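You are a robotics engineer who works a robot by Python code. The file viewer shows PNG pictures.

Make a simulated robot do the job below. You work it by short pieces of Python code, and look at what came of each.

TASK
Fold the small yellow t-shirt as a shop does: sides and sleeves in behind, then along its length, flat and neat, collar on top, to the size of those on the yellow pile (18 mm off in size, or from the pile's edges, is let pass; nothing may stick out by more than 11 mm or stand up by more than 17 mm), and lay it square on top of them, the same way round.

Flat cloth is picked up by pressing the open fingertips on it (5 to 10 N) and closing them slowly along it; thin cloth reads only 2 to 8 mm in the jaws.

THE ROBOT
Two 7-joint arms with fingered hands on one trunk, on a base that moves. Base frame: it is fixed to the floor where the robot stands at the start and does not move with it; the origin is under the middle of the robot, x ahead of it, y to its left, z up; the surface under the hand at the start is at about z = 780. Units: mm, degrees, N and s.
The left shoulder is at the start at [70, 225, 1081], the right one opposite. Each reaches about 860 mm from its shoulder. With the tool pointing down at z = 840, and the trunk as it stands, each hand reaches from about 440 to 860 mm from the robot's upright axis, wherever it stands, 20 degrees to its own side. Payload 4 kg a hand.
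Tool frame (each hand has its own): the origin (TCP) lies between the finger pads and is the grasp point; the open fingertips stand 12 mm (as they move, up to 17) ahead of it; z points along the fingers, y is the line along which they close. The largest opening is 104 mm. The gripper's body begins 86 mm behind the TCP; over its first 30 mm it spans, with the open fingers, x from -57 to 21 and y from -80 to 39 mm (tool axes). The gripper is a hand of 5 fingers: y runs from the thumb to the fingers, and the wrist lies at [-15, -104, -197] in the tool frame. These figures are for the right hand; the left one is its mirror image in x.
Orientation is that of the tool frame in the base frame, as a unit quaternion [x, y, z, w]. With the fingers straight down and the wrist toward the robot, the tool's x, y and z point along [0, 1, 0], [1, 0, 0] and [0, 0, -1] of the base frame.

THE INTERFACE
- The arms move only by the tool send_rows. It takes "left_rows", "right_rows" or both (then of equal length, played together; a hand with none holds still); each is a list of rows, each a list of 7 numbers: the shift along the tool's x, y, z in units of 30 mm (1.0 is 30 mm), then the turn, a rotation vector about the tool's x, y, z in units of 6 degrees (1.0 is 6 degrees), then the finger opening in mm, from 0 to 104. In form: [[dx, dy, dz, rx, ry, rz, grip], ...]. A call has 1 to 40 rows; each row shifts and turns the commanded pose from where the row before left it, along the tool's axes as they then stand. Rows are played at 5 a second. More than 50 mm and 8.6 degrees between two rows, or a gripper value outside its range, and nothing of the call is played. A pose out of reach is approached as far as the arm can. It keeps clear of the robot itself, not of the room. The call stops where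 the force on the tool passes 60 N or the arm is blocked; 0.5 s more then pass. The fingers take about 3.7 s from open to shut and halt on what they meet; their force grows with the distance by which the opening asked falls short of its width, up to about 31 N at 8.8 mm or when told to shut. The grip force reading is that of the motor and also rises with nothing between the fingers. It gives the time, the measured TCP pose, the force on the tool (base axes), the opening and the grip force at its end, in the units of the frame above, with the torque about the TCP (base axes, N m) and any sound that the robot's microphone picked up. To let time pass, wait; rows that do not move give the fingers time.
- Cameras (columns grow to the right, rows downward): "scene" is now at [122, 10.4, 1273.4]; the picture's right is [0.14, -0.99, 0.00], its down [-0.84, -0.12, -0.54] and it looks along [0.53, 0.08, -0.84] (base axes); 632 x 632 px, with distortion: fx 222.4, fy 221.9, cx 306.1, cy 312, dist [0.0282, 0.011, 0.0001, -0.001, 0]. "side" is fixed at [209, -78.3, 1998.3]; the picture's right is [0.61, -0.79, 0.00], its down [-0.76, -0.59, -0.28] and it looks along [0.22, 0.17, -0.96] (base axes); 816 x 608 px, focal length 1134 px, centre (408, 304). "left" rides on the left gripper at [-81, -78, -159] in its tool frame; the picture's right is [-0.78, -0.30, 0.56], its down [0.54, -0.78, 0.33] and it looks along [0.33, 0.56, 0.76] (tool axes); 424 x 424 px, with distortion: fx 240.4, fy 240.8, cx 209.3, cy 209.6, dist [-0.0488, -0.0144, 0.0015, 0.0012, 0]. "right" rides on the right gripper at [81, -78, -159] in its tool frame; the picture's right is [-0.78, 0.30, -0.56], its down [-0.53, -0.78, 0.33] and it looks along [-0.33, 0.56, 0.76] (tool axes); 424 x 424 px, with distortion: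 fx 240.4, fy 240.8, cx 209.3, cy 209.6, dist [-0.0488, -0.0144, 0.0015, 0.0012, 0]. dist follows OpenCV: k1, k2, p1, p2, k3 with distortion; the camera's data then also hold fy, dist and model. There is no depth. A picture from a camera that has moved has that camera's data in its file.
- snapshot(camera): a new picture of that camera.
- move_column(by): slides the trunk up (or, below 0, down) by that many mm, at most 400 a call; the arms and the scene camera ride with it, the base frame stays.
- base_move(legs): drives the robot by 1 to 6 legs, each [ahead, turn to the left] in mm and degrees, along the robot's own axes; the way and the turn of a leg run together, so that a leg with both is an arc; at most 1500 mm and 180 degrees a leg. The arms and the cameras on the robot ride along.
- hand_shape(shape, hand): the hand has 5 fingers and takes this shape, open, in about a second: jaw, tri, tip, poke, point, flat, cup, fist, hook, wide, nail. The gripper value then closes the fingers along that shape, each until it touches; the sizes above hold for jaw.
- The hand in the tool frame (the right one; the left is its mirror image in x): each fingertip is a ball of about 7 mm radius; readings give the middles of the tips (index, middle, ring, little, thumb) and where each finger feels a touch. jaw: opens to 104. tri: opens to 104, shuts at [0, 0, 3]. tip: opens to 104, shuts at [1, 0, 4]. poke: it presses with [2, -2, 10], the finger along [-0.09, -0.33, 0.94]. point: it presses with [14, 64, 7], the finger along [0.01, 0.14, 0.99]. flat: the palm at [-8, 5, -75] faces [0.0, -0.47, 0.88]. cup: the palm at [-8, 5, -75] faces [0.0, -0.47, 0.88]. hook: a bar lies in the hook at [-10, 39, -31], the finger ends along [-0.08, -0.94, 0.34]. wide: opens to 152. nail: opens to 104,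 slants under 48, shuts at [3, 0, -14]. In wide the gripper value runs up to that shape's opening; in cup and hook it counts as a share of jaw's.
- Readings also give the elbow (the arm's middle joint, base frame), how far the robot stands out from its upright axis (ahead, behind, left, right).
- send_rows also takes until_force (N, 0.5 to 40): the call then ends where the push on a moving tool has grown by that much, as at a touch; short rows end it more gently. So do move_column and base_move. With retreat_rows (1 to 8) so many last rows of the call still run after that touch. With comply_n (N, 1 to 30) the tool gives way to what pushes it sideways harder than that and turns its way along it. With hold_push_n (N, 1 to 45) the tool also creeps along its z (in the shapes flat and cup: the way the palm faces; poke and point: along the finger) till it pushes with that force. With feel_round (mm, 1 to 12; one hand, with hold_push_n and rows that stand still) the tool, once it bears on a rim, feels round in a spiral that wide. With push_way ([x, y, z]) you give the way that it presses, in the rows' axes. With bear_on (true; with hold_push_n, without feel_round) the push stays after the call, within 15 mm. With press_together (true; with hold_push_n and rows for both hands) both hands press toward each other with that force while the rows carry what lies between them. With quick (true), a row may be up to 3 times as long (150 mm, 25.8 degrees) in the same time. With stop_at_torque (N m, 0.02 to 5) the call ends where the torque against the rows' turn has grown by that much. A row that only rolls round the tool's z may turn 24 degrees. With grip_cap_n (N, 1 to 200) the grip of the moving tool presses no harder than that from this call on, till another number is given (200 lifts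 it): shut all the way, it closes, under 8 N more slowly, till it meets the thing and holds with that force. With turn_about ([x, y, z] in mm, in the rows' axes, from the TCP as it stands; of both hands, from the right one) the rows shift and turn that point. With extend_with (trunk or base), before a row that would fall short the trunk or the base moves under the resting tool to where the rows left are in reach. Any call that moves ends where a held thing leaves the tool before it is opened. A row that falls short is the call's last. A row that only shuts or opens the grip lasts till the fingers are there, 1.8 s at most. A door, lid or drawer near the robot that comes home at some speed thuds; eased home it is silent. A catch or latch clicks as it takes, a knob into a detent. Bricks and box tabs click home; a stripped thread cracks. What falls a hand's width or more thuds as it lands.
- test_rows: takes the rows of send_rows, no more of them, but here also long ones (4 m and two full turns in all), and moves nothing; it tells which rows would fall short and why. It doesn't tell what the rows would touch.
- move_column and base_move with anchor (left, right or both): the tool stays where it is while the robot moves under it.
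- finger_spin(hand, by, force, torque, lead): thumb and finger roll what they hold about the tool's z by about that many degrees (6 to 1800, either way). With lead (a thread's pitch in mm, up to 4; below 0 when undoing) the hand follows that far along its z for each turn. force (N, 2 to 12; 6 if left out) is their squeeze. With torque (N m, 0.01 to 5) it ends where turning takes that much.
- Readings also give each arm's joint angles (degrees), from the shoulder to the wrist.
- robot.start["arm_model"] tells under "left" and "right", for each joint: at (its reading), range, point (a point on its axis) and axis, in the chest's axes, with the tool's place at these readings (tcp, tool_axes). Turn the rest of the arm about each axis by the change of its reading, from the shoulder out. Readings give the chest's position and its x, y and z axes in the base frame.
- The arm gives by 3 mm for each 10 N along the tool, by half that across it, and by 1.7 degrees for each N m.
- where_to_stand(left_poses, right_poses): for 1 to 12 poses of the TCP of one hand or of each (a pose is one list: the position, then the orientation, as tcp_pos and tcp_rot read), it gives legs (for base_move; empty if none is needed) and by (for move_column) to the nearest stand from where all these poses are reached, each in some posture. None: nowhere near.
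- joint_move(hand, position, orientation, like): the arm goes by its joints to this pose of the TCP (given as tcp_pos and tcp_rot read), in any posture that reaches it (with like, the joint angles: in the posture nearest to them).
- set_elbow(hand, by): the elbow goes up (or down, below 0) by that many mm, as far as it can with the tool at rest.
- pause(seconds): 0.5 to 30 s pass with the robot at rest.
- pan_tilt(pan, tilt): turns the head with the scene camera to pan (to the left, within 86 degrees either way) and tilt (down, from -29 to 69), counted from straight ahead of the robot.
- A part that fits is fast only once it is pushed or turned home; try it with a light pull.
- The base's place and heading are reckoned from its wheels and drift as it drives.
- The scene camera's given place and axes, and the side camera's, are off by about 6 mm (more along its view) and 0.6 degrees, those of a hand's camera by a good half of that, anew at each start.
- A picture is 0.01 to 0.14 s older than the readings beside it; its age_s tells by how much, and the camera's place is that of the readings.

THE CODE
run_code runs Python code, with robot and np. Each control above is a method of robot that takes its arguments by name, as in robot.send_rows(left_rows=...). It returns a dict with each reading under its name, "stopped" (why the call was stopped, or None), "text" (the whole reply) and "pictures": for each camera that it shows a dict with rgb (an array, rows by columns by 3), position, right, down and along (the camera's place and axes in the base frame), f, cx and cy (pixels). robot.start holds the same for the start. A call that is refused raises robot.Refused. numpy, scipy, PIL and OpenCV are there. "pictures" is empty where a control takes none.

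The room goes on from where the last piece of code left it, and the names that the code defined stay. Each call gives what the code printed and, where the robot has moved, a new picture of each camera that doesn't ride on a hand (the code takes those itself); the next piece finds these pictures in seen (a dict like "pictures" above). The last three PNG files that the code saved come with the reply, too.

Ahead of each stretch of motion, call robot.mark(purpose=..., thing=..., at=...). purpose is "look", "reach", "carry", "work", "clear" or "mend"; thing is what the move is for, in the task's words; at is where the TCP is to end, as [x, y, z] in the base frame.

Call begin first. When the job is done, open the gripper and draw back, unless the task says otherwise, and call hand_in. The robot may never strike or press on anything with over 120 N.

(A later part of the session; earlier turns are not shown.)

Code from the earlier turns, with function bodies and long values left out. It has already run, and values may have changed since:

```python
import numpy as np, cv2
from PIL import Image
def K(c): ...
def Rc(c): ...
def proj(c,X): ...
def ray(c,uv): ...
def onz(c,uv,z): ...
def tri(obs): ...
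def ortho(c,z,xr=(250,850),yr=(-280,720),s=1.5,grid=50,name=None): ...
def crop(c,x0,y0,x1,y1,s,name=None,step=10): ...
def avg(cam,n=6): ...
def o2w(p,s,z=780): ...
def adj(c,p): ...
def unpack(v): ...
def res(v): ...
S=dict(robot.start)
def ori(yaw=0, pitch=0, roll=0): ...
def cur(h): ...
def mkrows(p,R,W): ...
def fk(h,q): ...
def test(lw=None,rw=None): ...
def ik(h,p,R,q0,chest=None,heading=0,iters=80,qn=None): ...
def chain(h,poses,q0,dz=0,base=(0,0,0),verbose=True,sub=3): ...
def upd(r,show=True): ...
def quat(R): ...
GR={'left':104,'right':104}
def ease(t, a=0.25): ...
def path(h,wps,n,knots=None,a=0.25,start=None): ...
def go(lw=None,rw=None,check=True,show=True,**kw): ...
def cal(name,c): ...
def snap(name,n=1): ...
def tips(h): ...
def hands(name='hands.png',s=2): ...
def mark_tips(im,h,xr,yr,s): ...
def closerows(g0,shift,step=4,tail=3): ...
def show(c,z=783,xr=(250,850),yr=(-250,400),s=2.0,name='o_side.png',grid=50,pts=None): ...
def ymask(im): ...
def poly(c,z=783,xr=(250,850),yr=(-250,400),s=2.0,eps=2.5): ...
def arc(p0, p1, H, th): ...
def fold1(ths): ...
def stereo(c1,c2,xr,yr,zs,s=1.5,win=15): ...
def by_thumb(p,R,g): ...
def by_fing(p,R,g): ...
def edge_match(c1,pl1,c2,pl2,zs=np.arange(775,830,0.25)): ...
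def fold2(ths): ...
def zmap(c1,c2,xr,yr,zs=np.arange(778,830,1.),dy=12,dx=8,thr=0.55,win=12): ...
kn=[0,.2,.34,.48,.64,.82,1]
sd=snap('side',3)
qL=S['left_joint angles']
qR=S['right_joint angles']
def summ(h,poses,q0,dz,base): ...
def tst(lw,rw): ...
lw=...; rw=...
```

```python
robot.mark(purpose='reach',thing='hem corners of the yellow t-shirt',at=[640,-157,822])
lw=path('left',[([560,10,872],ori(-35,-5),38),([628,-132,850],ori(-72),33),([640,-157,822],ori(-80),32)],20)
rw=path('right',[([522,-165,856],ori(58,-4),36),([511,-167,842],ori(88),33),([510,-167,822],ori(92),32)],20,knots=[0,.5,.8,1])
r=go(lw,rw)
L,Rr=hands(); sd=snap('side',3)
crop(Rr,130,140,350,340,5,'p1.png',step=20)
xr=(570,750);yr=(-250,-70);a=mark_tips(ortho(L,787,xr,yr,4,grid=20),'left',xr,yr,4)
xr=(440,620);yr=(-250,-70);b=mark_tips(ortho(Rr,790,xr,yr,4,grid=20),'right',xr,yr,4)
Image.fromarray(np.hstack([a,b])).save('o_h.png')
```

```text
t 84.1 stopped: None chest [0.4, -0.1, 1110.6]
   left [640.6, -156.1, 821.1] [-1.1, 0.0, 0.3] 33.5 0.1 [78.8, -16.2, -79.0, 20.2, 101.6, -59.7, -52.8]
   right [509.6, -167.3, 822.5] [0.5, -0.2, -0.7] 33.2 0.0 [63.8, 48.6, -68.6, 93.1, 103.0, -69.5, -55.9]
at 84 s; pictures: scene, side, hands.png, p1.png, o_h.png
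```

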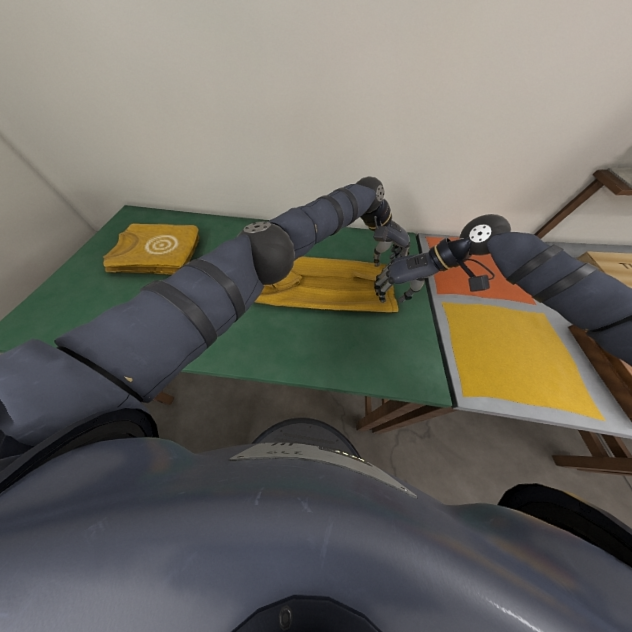

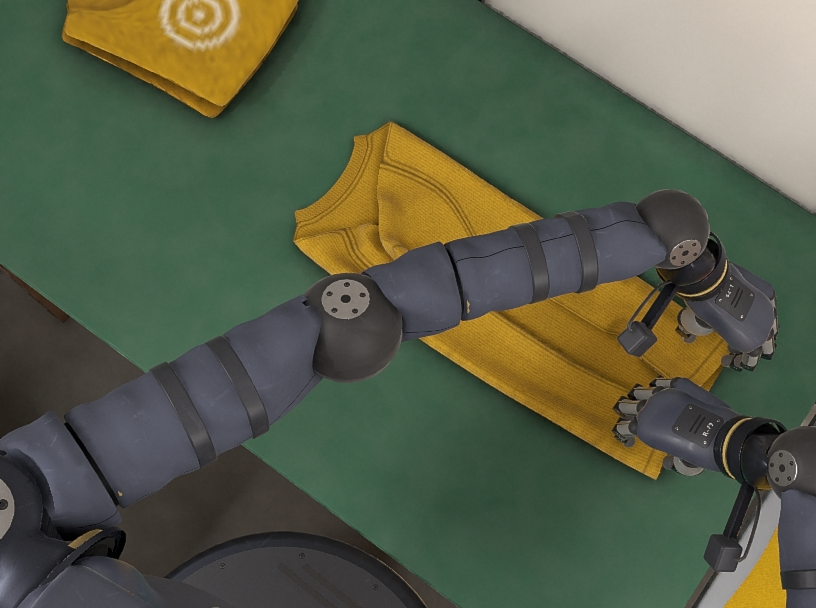

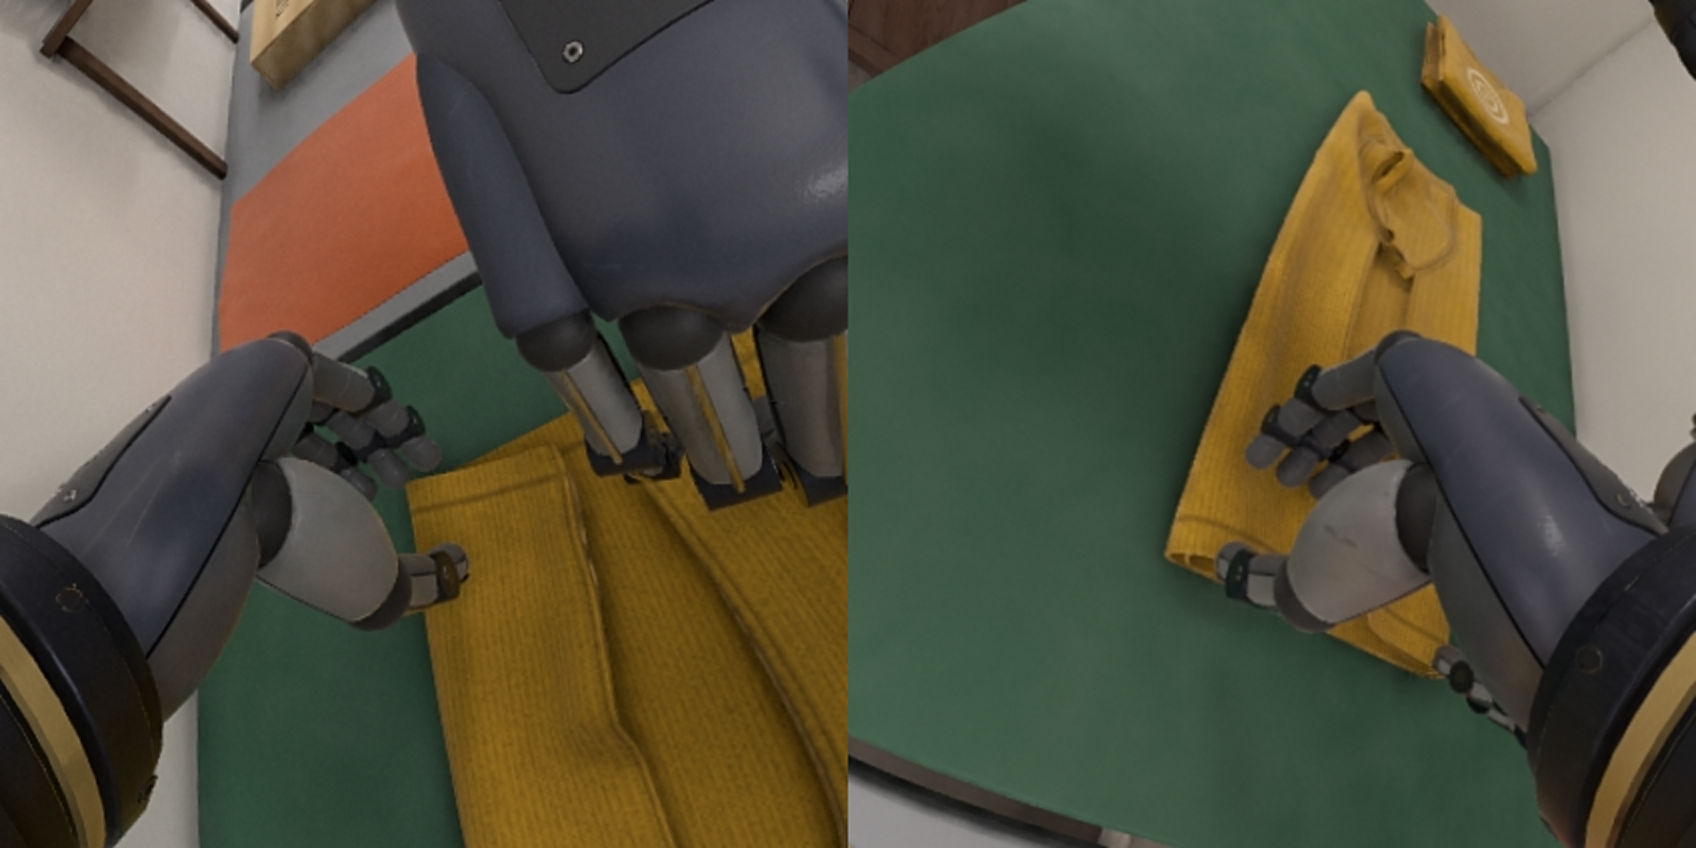

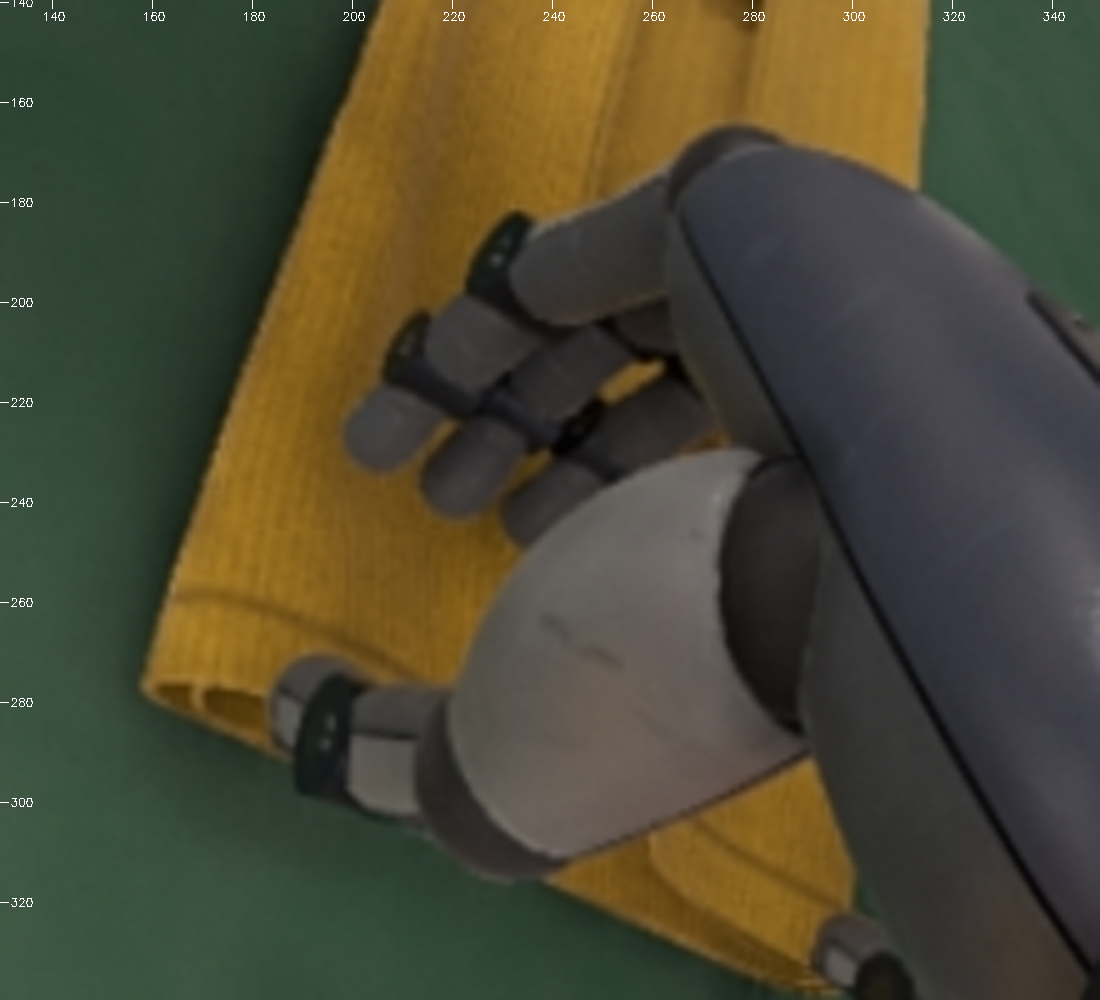

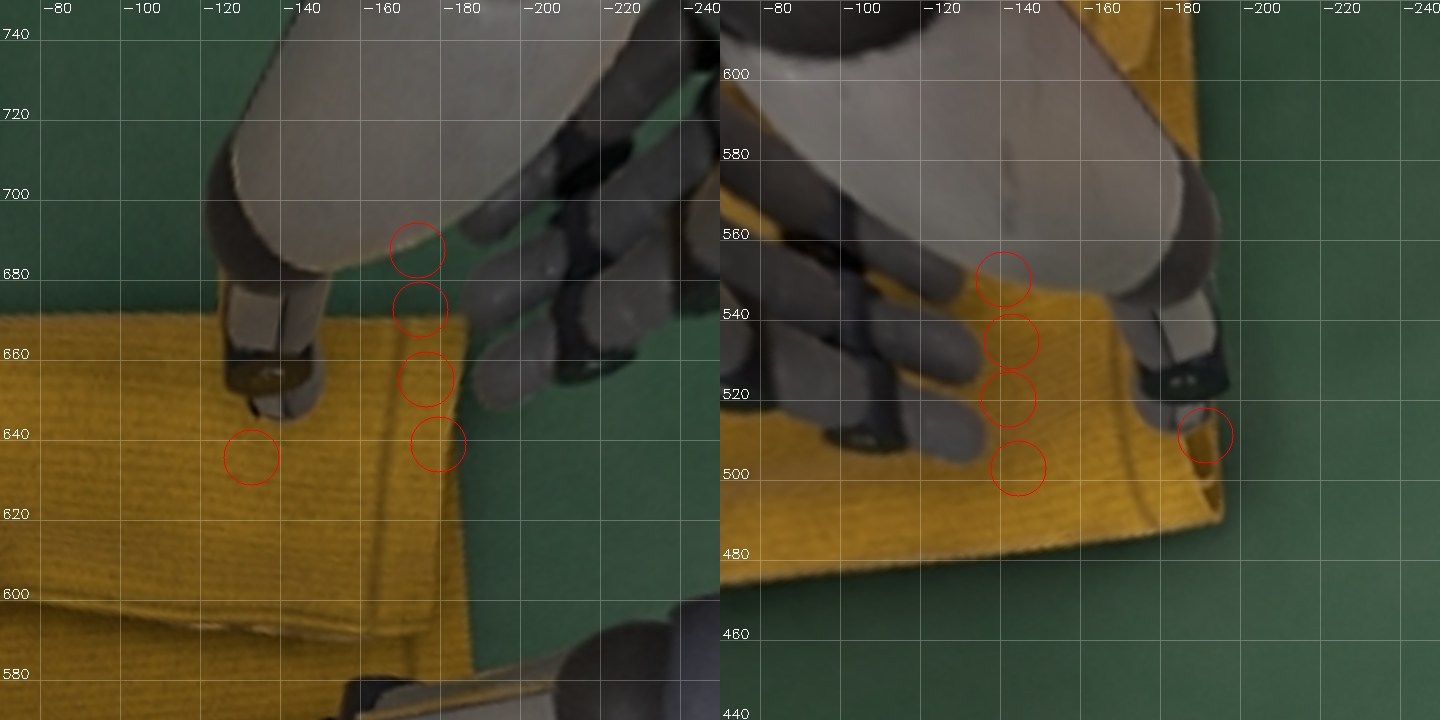

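```python
Rr=snap('right',8);sd=snap('side',6);sc=snap('scene',6)
Image.fromarray(np.hstack([crop(Rr,220,35,330,155,7,step=20),crop(sd,290,170,430,290,7,step=20)])).save('p1.png')
crop(Rr,150,250,240,320,12,'p2.png',step=10);
```

```text
at 84 s; pictures: p1.png, p2.png
```

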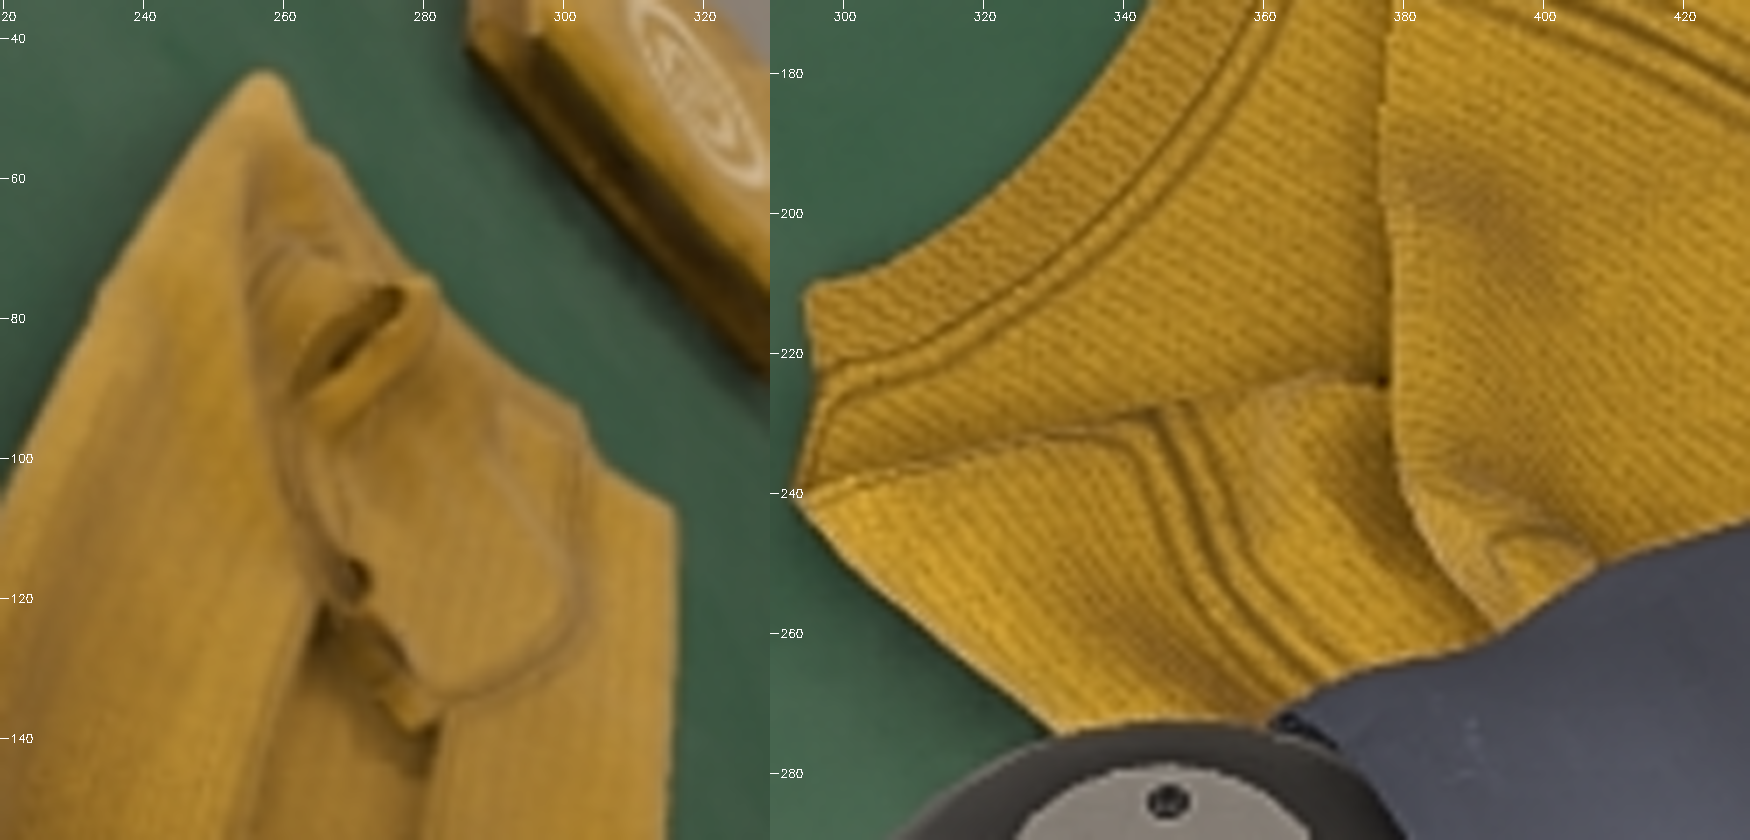

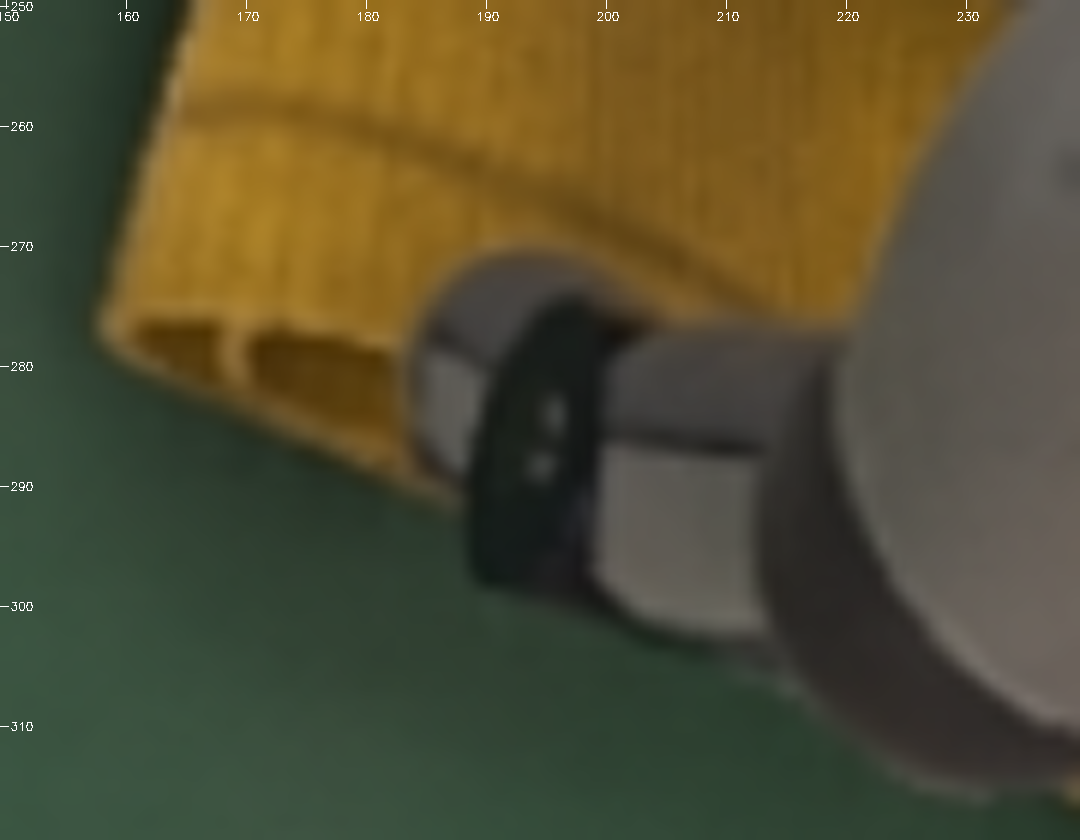

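```python
for n,a,b in [('seam high',(278,75),(380,236)),('tip curl',(263,88),(399,246)),('near sleeve hump',(262,68),(364,224)),('near armhole top',(257,72),(346,229)),('near shoulder',(257,45),(293.5,240)),('far shoulder',(316,108),(390,122)),('hem corner',(158,276.5),(656,479))]:
    X,e=tri([(Rr,a),(sd,b)]); print(n,X.round(1),e)
print('top seam of far sleeve'); 
edge_match(sd,[(377.5,175),(377,195),(378,215),(379,230),(381,242),(387,252)],Rr,[(292,94),(286,86),(283,79),(279,74),(272,75),(266,80),(261,88)],zs=np.arange(780,830,.25))
```

```text
seam high [523.4 203.1 812.3] [array([1.5, 1. ]), array([-1.9,  2.1])]
tip curl [525.6 184.8 787. ] [array([5.1, 3.4]), array([-6.3,  7.4])]
near sleeve hump [513.  229.9 793.9] [array([8.3, 5.1]), array([-9.9, 12.8])]
near armhole top [507.8 248.1 772.7] [array([5.1, 3.3]), array([-6.4,  8.3])]
near shoulder [466.5 281.6 793.3] [array([0.9, 0.6]), array([-1.1,  1.5])]
far shoulder [648.3 284.9 792.4] [array([0.6, 0.4]), array([-1.1,  0.8])]
hem corner [ 494.3 -192.7  782.9] [array([2. , 1.5]), array([-1.5,  1.3])]
top seam of far sleeve
(377.5, 175) [590.1 256.6 787.8] 5.28
(377, 195) [568.8 240.6 793. ] 0.08
(378, 215) [547.8 222.5 802. ] 0.07
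(379, 230) [531.8 208.4 811.2] 0.06
(381, 242) [520.7 196.8 816.2] 0.01
(387, 252) [514.8 183.8 819. ] 0.04
at 84 s; pictures: none, as the robot has not moved
```

```python
robot.mark(purpose='mend',thing='far sleeve of the yellow t-shirt',at=[465,185,830])
lw=path('left',[([620,-90,865],ori(-62,-3),36),([560,120,870],ori(-15,-14),44),by_fing([563,186,822],ori(0,-20),45),by_fing([545,186,809],ori(0,-20),45),by_fing([520,186,805],ori(0,-20),45),by_fing([494,186,803],ori(0,-20),45),by_fing([488,180,835],ori(-5,-18),45)],33,knots=[0,.15,.45,.6,.68,.78,.88,1],a=0.1)
r=go(lw,None)
L=snap('left',4);Rr=snap('right',8);sd=snap('side',4)
Image.fromarray(np.hstack([crop(Rr,220,35,330,155,7,step=20),crop(L,130,130,340,340,4,step=20)])).save('p1.png')
```

```text
t 91.0 stopped: None chest [0.2, 0.0, 1111.2]
   left [461.9, 182.7, 845.4] [1.3, -0.5, 0.2] 44.0 0.2 [89.8, 52.7, -98.6, 119.1, 68.5, -73.9, 65.3]
   right [509.6, -167.2, 822.3] [0.2, -0.1, -0.2] 33.2 0.1 [63.7, 48.5, -68.6, 93.1, 103.0, -69.5, -55.9]
at 91 s; pictures: scene, side, p1.png
```

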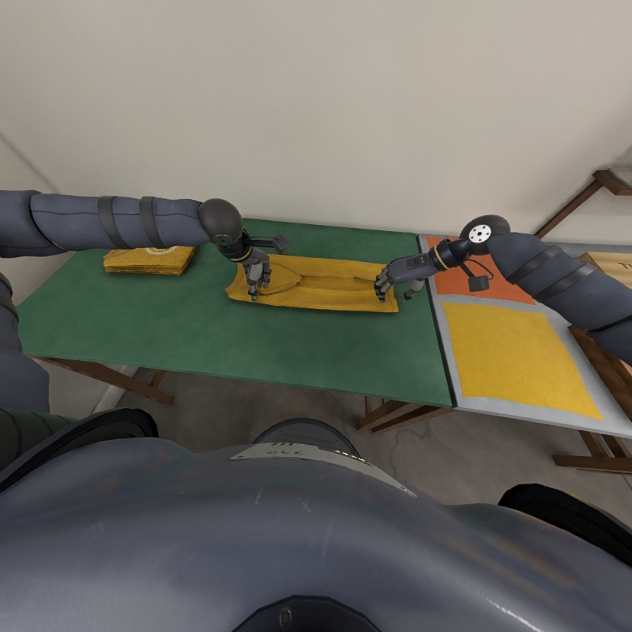

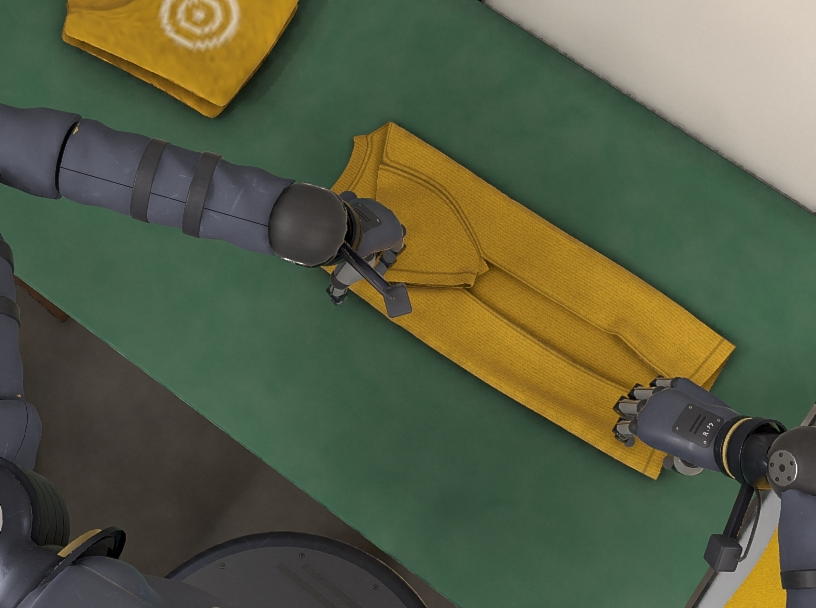

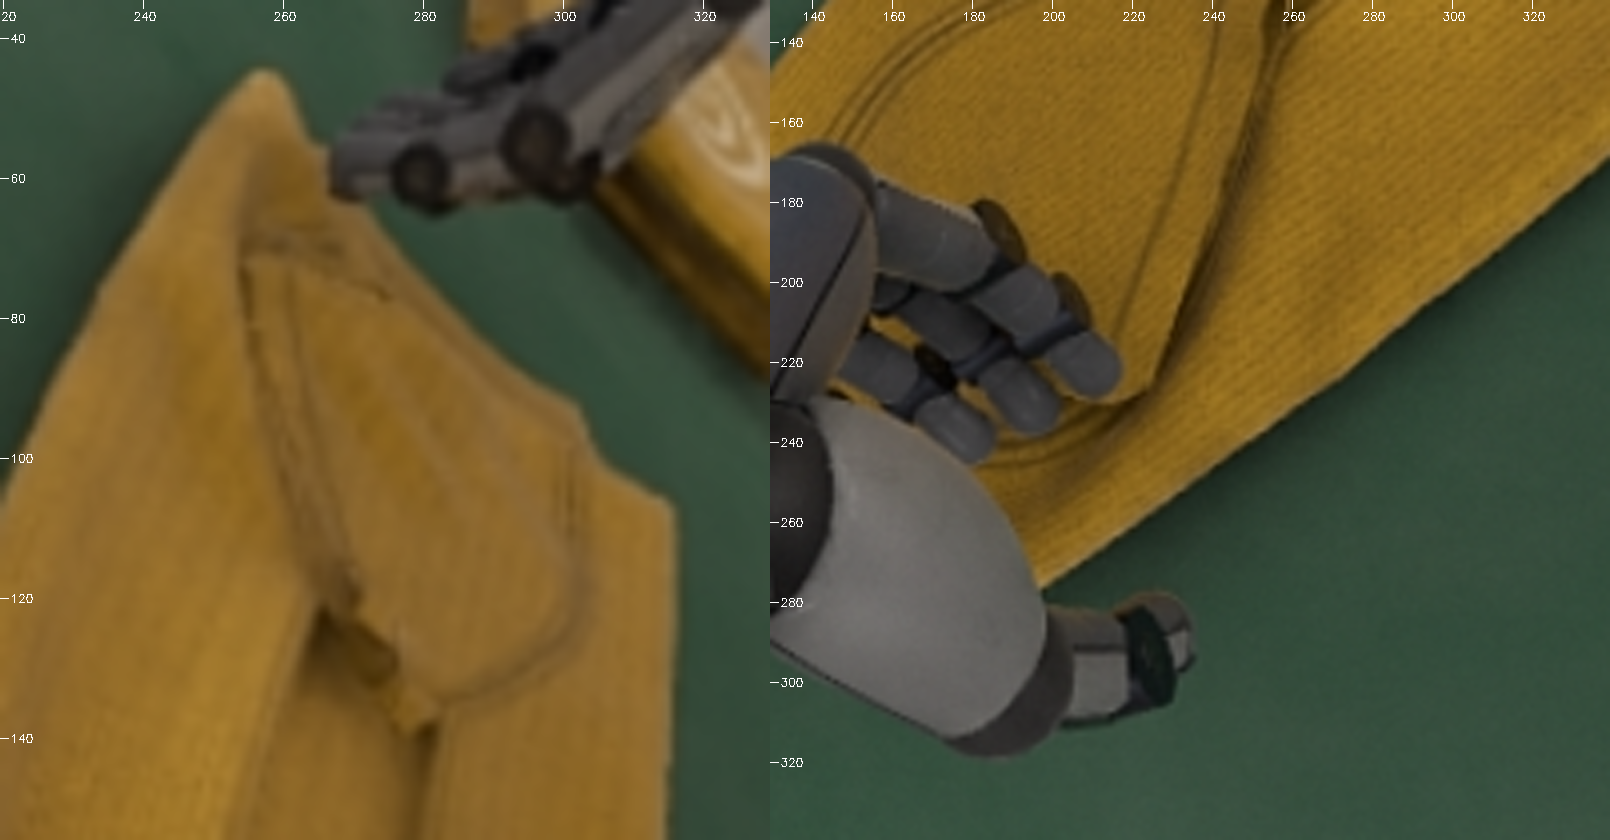

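```python
robot.mark(purpose='reach',thing='hem corners of the yellow t-shirt',at=[641,-156,795])
lw=path('left',[([550,30,870],ori(-35,-8),38),([628,-130,850],ori(-72),33),([641,-156,820],ori(-80,1),32),([641,-156,798],ori(-80,1),32)],24,knots=[0,.35,.7,.86,1],a=0.15)
rw=path('right',[([510,-166,822],ori(92),32),([510,-165.5,816],ori(92,1),32),([510,-165.5,798],ori(92,1),32)],24,knots=[0,.7,.86,1],a=0.15)
r=go(lw,rw)
z=[[0,0,0,0,0,0,32]]*6
r=upd(robot.send_rows(left_rows=z,right_rows=z,hold_push_n=9))
pressL,pressR=tips('left'),tips('right'); print(pressL.round(1),pressR.round(1))
if all(6<S[h+'_contact_force'][2]<15 for h in('left','right')):
    r=upd(robot.send_rows(left_rows=closerows(32,-14),right_rows=closerows(32,8),hold_push_n=9,grip_cap_n=15)); GR['left']=GR['right']=0
    print(S['left_fingertips'],S['right_fingertips'])
L,Rr=hands();sd=snap('side',3); show(sd,z=788)
Image.fromarray(np.hstack([crop(L,150,190,330,340,4,step=20),crop(Rr,110,190,290,340,4,step=20)])).save('p1.png')
```

```text
t 96.2 stopped: None chest [0.1, -0.2, 1112.0]
   left [639.5, -156.9, 799.7] [0.8, 0.3, 2.7] 32.7 0.0 [76.1, -17.0, -76.7, 17.6, 100.9, -58.0, -56.7]
   right [509.7, -165.6, 797.6] [0.0, 1.4, 0.3] 33.2 0.0 [60.8, 47.9, -68.8, 91.5, 102.3, -67.1, -58.6]
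t 97.7 stopped: None chest [-1.5, 0.2, 1112.1]
   left [639.0, -156.8, 795.1] [1.3, -1.0, 8.3] 32.9 0.1 [75.8, -18.2, -76.1, 15.0, 101.0, -57.8, -58.5]
   right [509.8, -164.9, 794.2] [-0.9, 0.3, 8.8] 31.9 0.1 [60.2, 47.8, -68.6, 91.2, 102.2, -66.5, -59.3]
[[ 637.  -180.9  791.9]
 [ 653.9 -177.8  791.6]
 [ 670.5 -175.8  795.4]
 [ 686.  -176.1  807.4]
 [ 635.4 -132.5  791.2]] [[ 503.1 -142.1  790.9]
 [ 519.9 -141.4  790.1]
 [ 534.8 -140.4  795. ]
 [ 550.2 -138.8  806.7]
 [ 511.3 -188.9  790.7]]
t 100.4 stopped: None chest [-2.1, -0.1, 1112.0]
   left [636.0, -145.4, 794.0] [-2.2, -3.3, 9.1] 8.4 15.2 [74.4, -11.8, -77.2, 26.4, 99.2, -56.6, -53.2]
   right [508.9, -157.2, 793.9] [0.1, -1.0, 9.9] 8.1 14.3 [60.2, 46.9, -68.7, 91.4, 101.5, -66.1, -58.2]
[[-5.8, 11.1, 4.4], [10.8, 10.6, 2.9], [27.8, 6.3, 0.9], [43.1, 7.8, -12.0], [-1.1, -4.0, -0.5]] [[4.2, 9.4, 2.7], [-10.8, 9.1, 2.8], [-26.1, 6.6, 0.9], [-42.0, 8.1, -12.0], [1.2, -6.4, 1.2]]
at 100 s; pictures: scene, side, hands.png, o_side.png, p1.png
```

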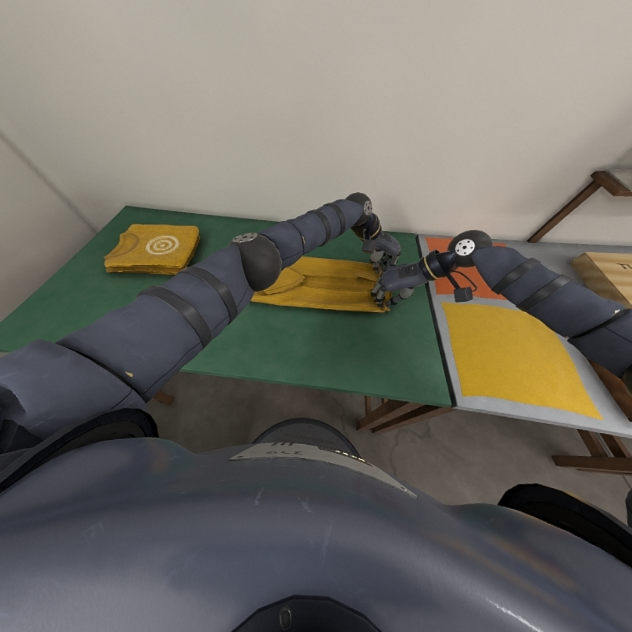

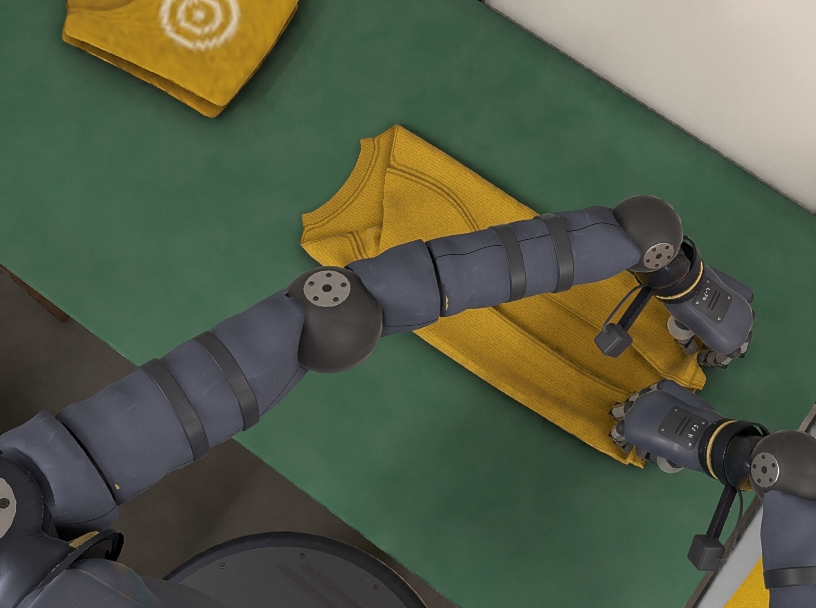

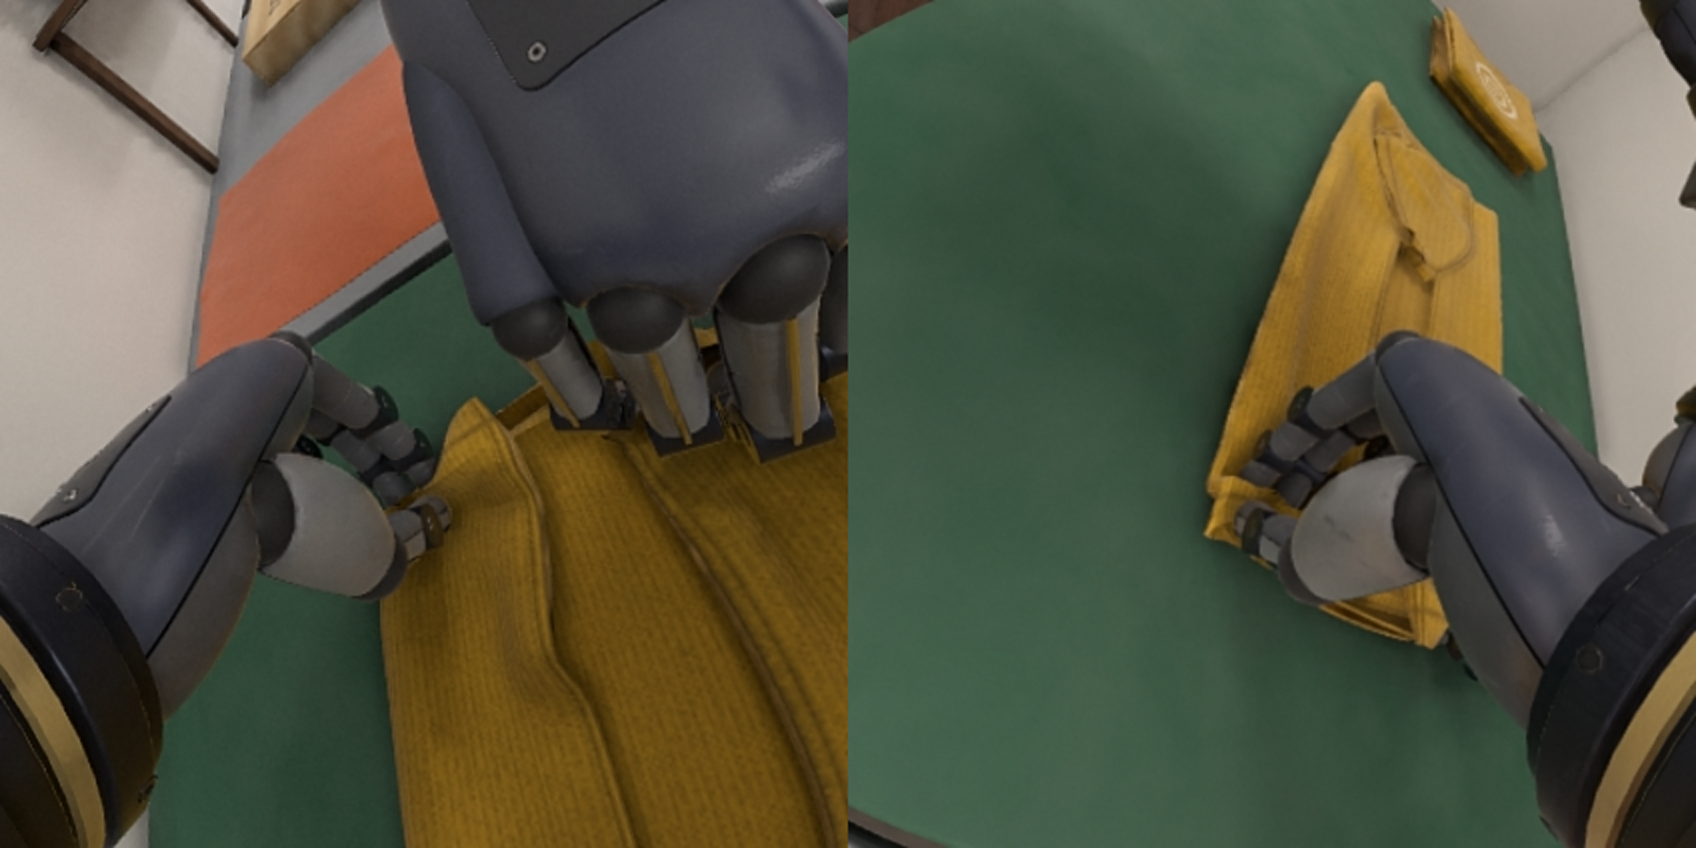

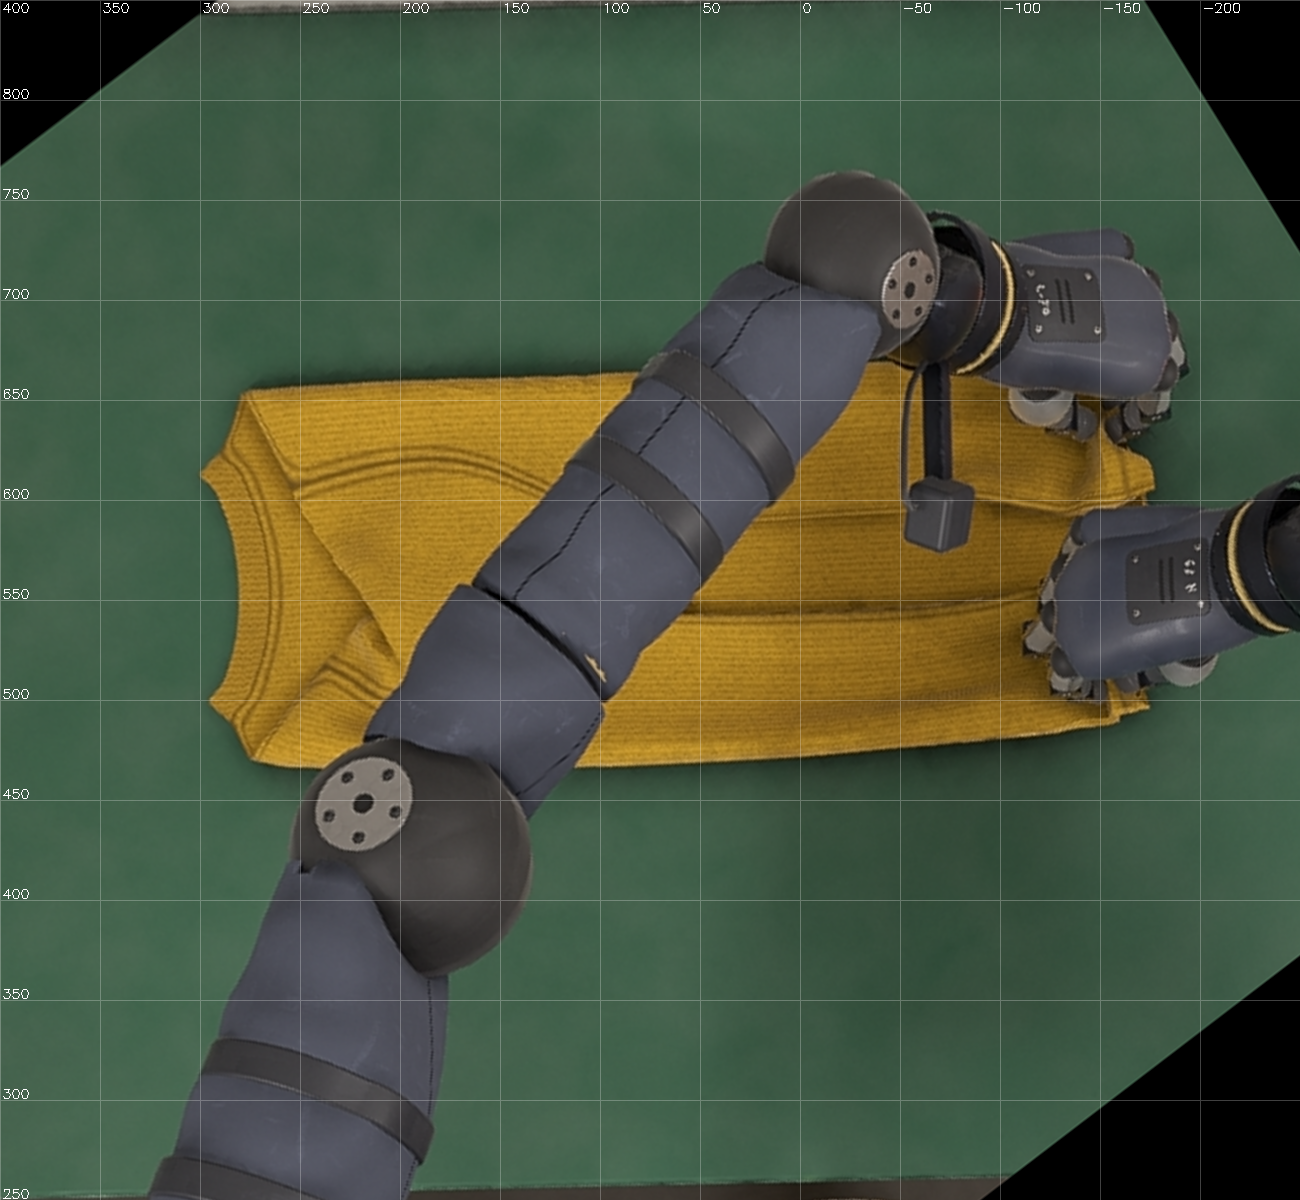

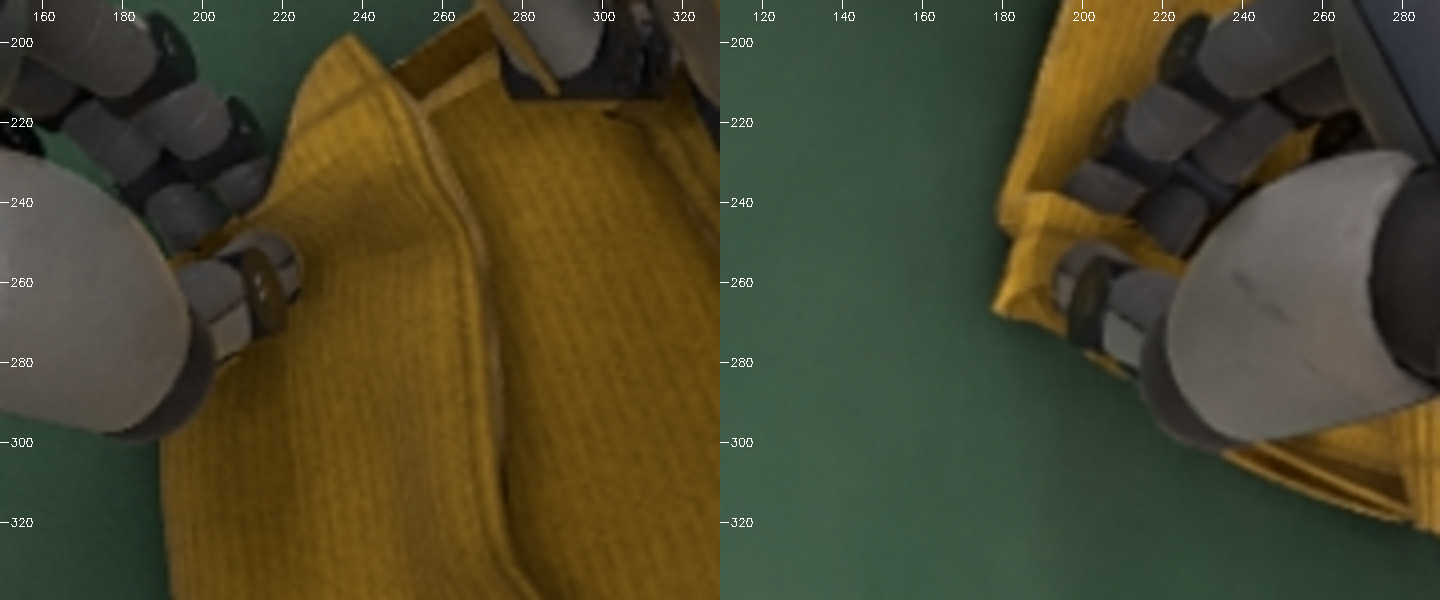

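```python
pl0,_=cur('left');pr0,_=cur('right')
pl1=np.array([623.5,238,818]);pr1=np.array([486,234,818]); SP=[6.0]
def fold3(ths):
    lw=[];rw=[]
    for t in ths:
        k=t/np.pi; s=(1-np.cos(t))/2; sp=min(1,k/0.17)*(1-s)
        lw.append((arc(pl0,pl1,148,t),ori(-80-6*s,1+24*k),0))
        rw.append((arc(pr0,pr1,148,t)-np.array([SP[0]*sp,0,0]),ori(92-17*s**2,1-16*k),0))
    return lw,rw
lw,rw=fold3(np.linspace(0,np.pi,30)[1:]); tst(lw,rw)
robot.mark(purpose='work',thing='hem of the yellow t-shirt',at=list(pl1))
lw,rw=fold3(np.pi*0.22*ease(np.arange(1,9)/8,0.25))
r=go(lw,rw)
L,Rr=hands();sd=snap('side',3); show(sd,z=788)
Image.fromarray(np.hstack([crop(L,150,150,330,330,4,step=20),crop(Rr,140,190,320,370,4,step=20)])).save('p1.png')
```

```text
every row is in reach
t 102.6 stopped: None chest [0.3, -0.2, 1111.2]
   left [636.2, -99.7, 885.2] [-0.6, -0.4, 0.6] 3.2 14.9 [80.4, 4.1, -77.3, 50.0, 103.0, -59.3, -43.3]
   right [501.9, -111.6, 884.7] [1.3, 0.5, -0.3] 3.8 14.9 [70.7, 42.1, -67.6, 97.5, 99.6, -74.6, -41.3]
at 104 s; pictures: scene, side, hands.png, o_side.png, p1.png
```

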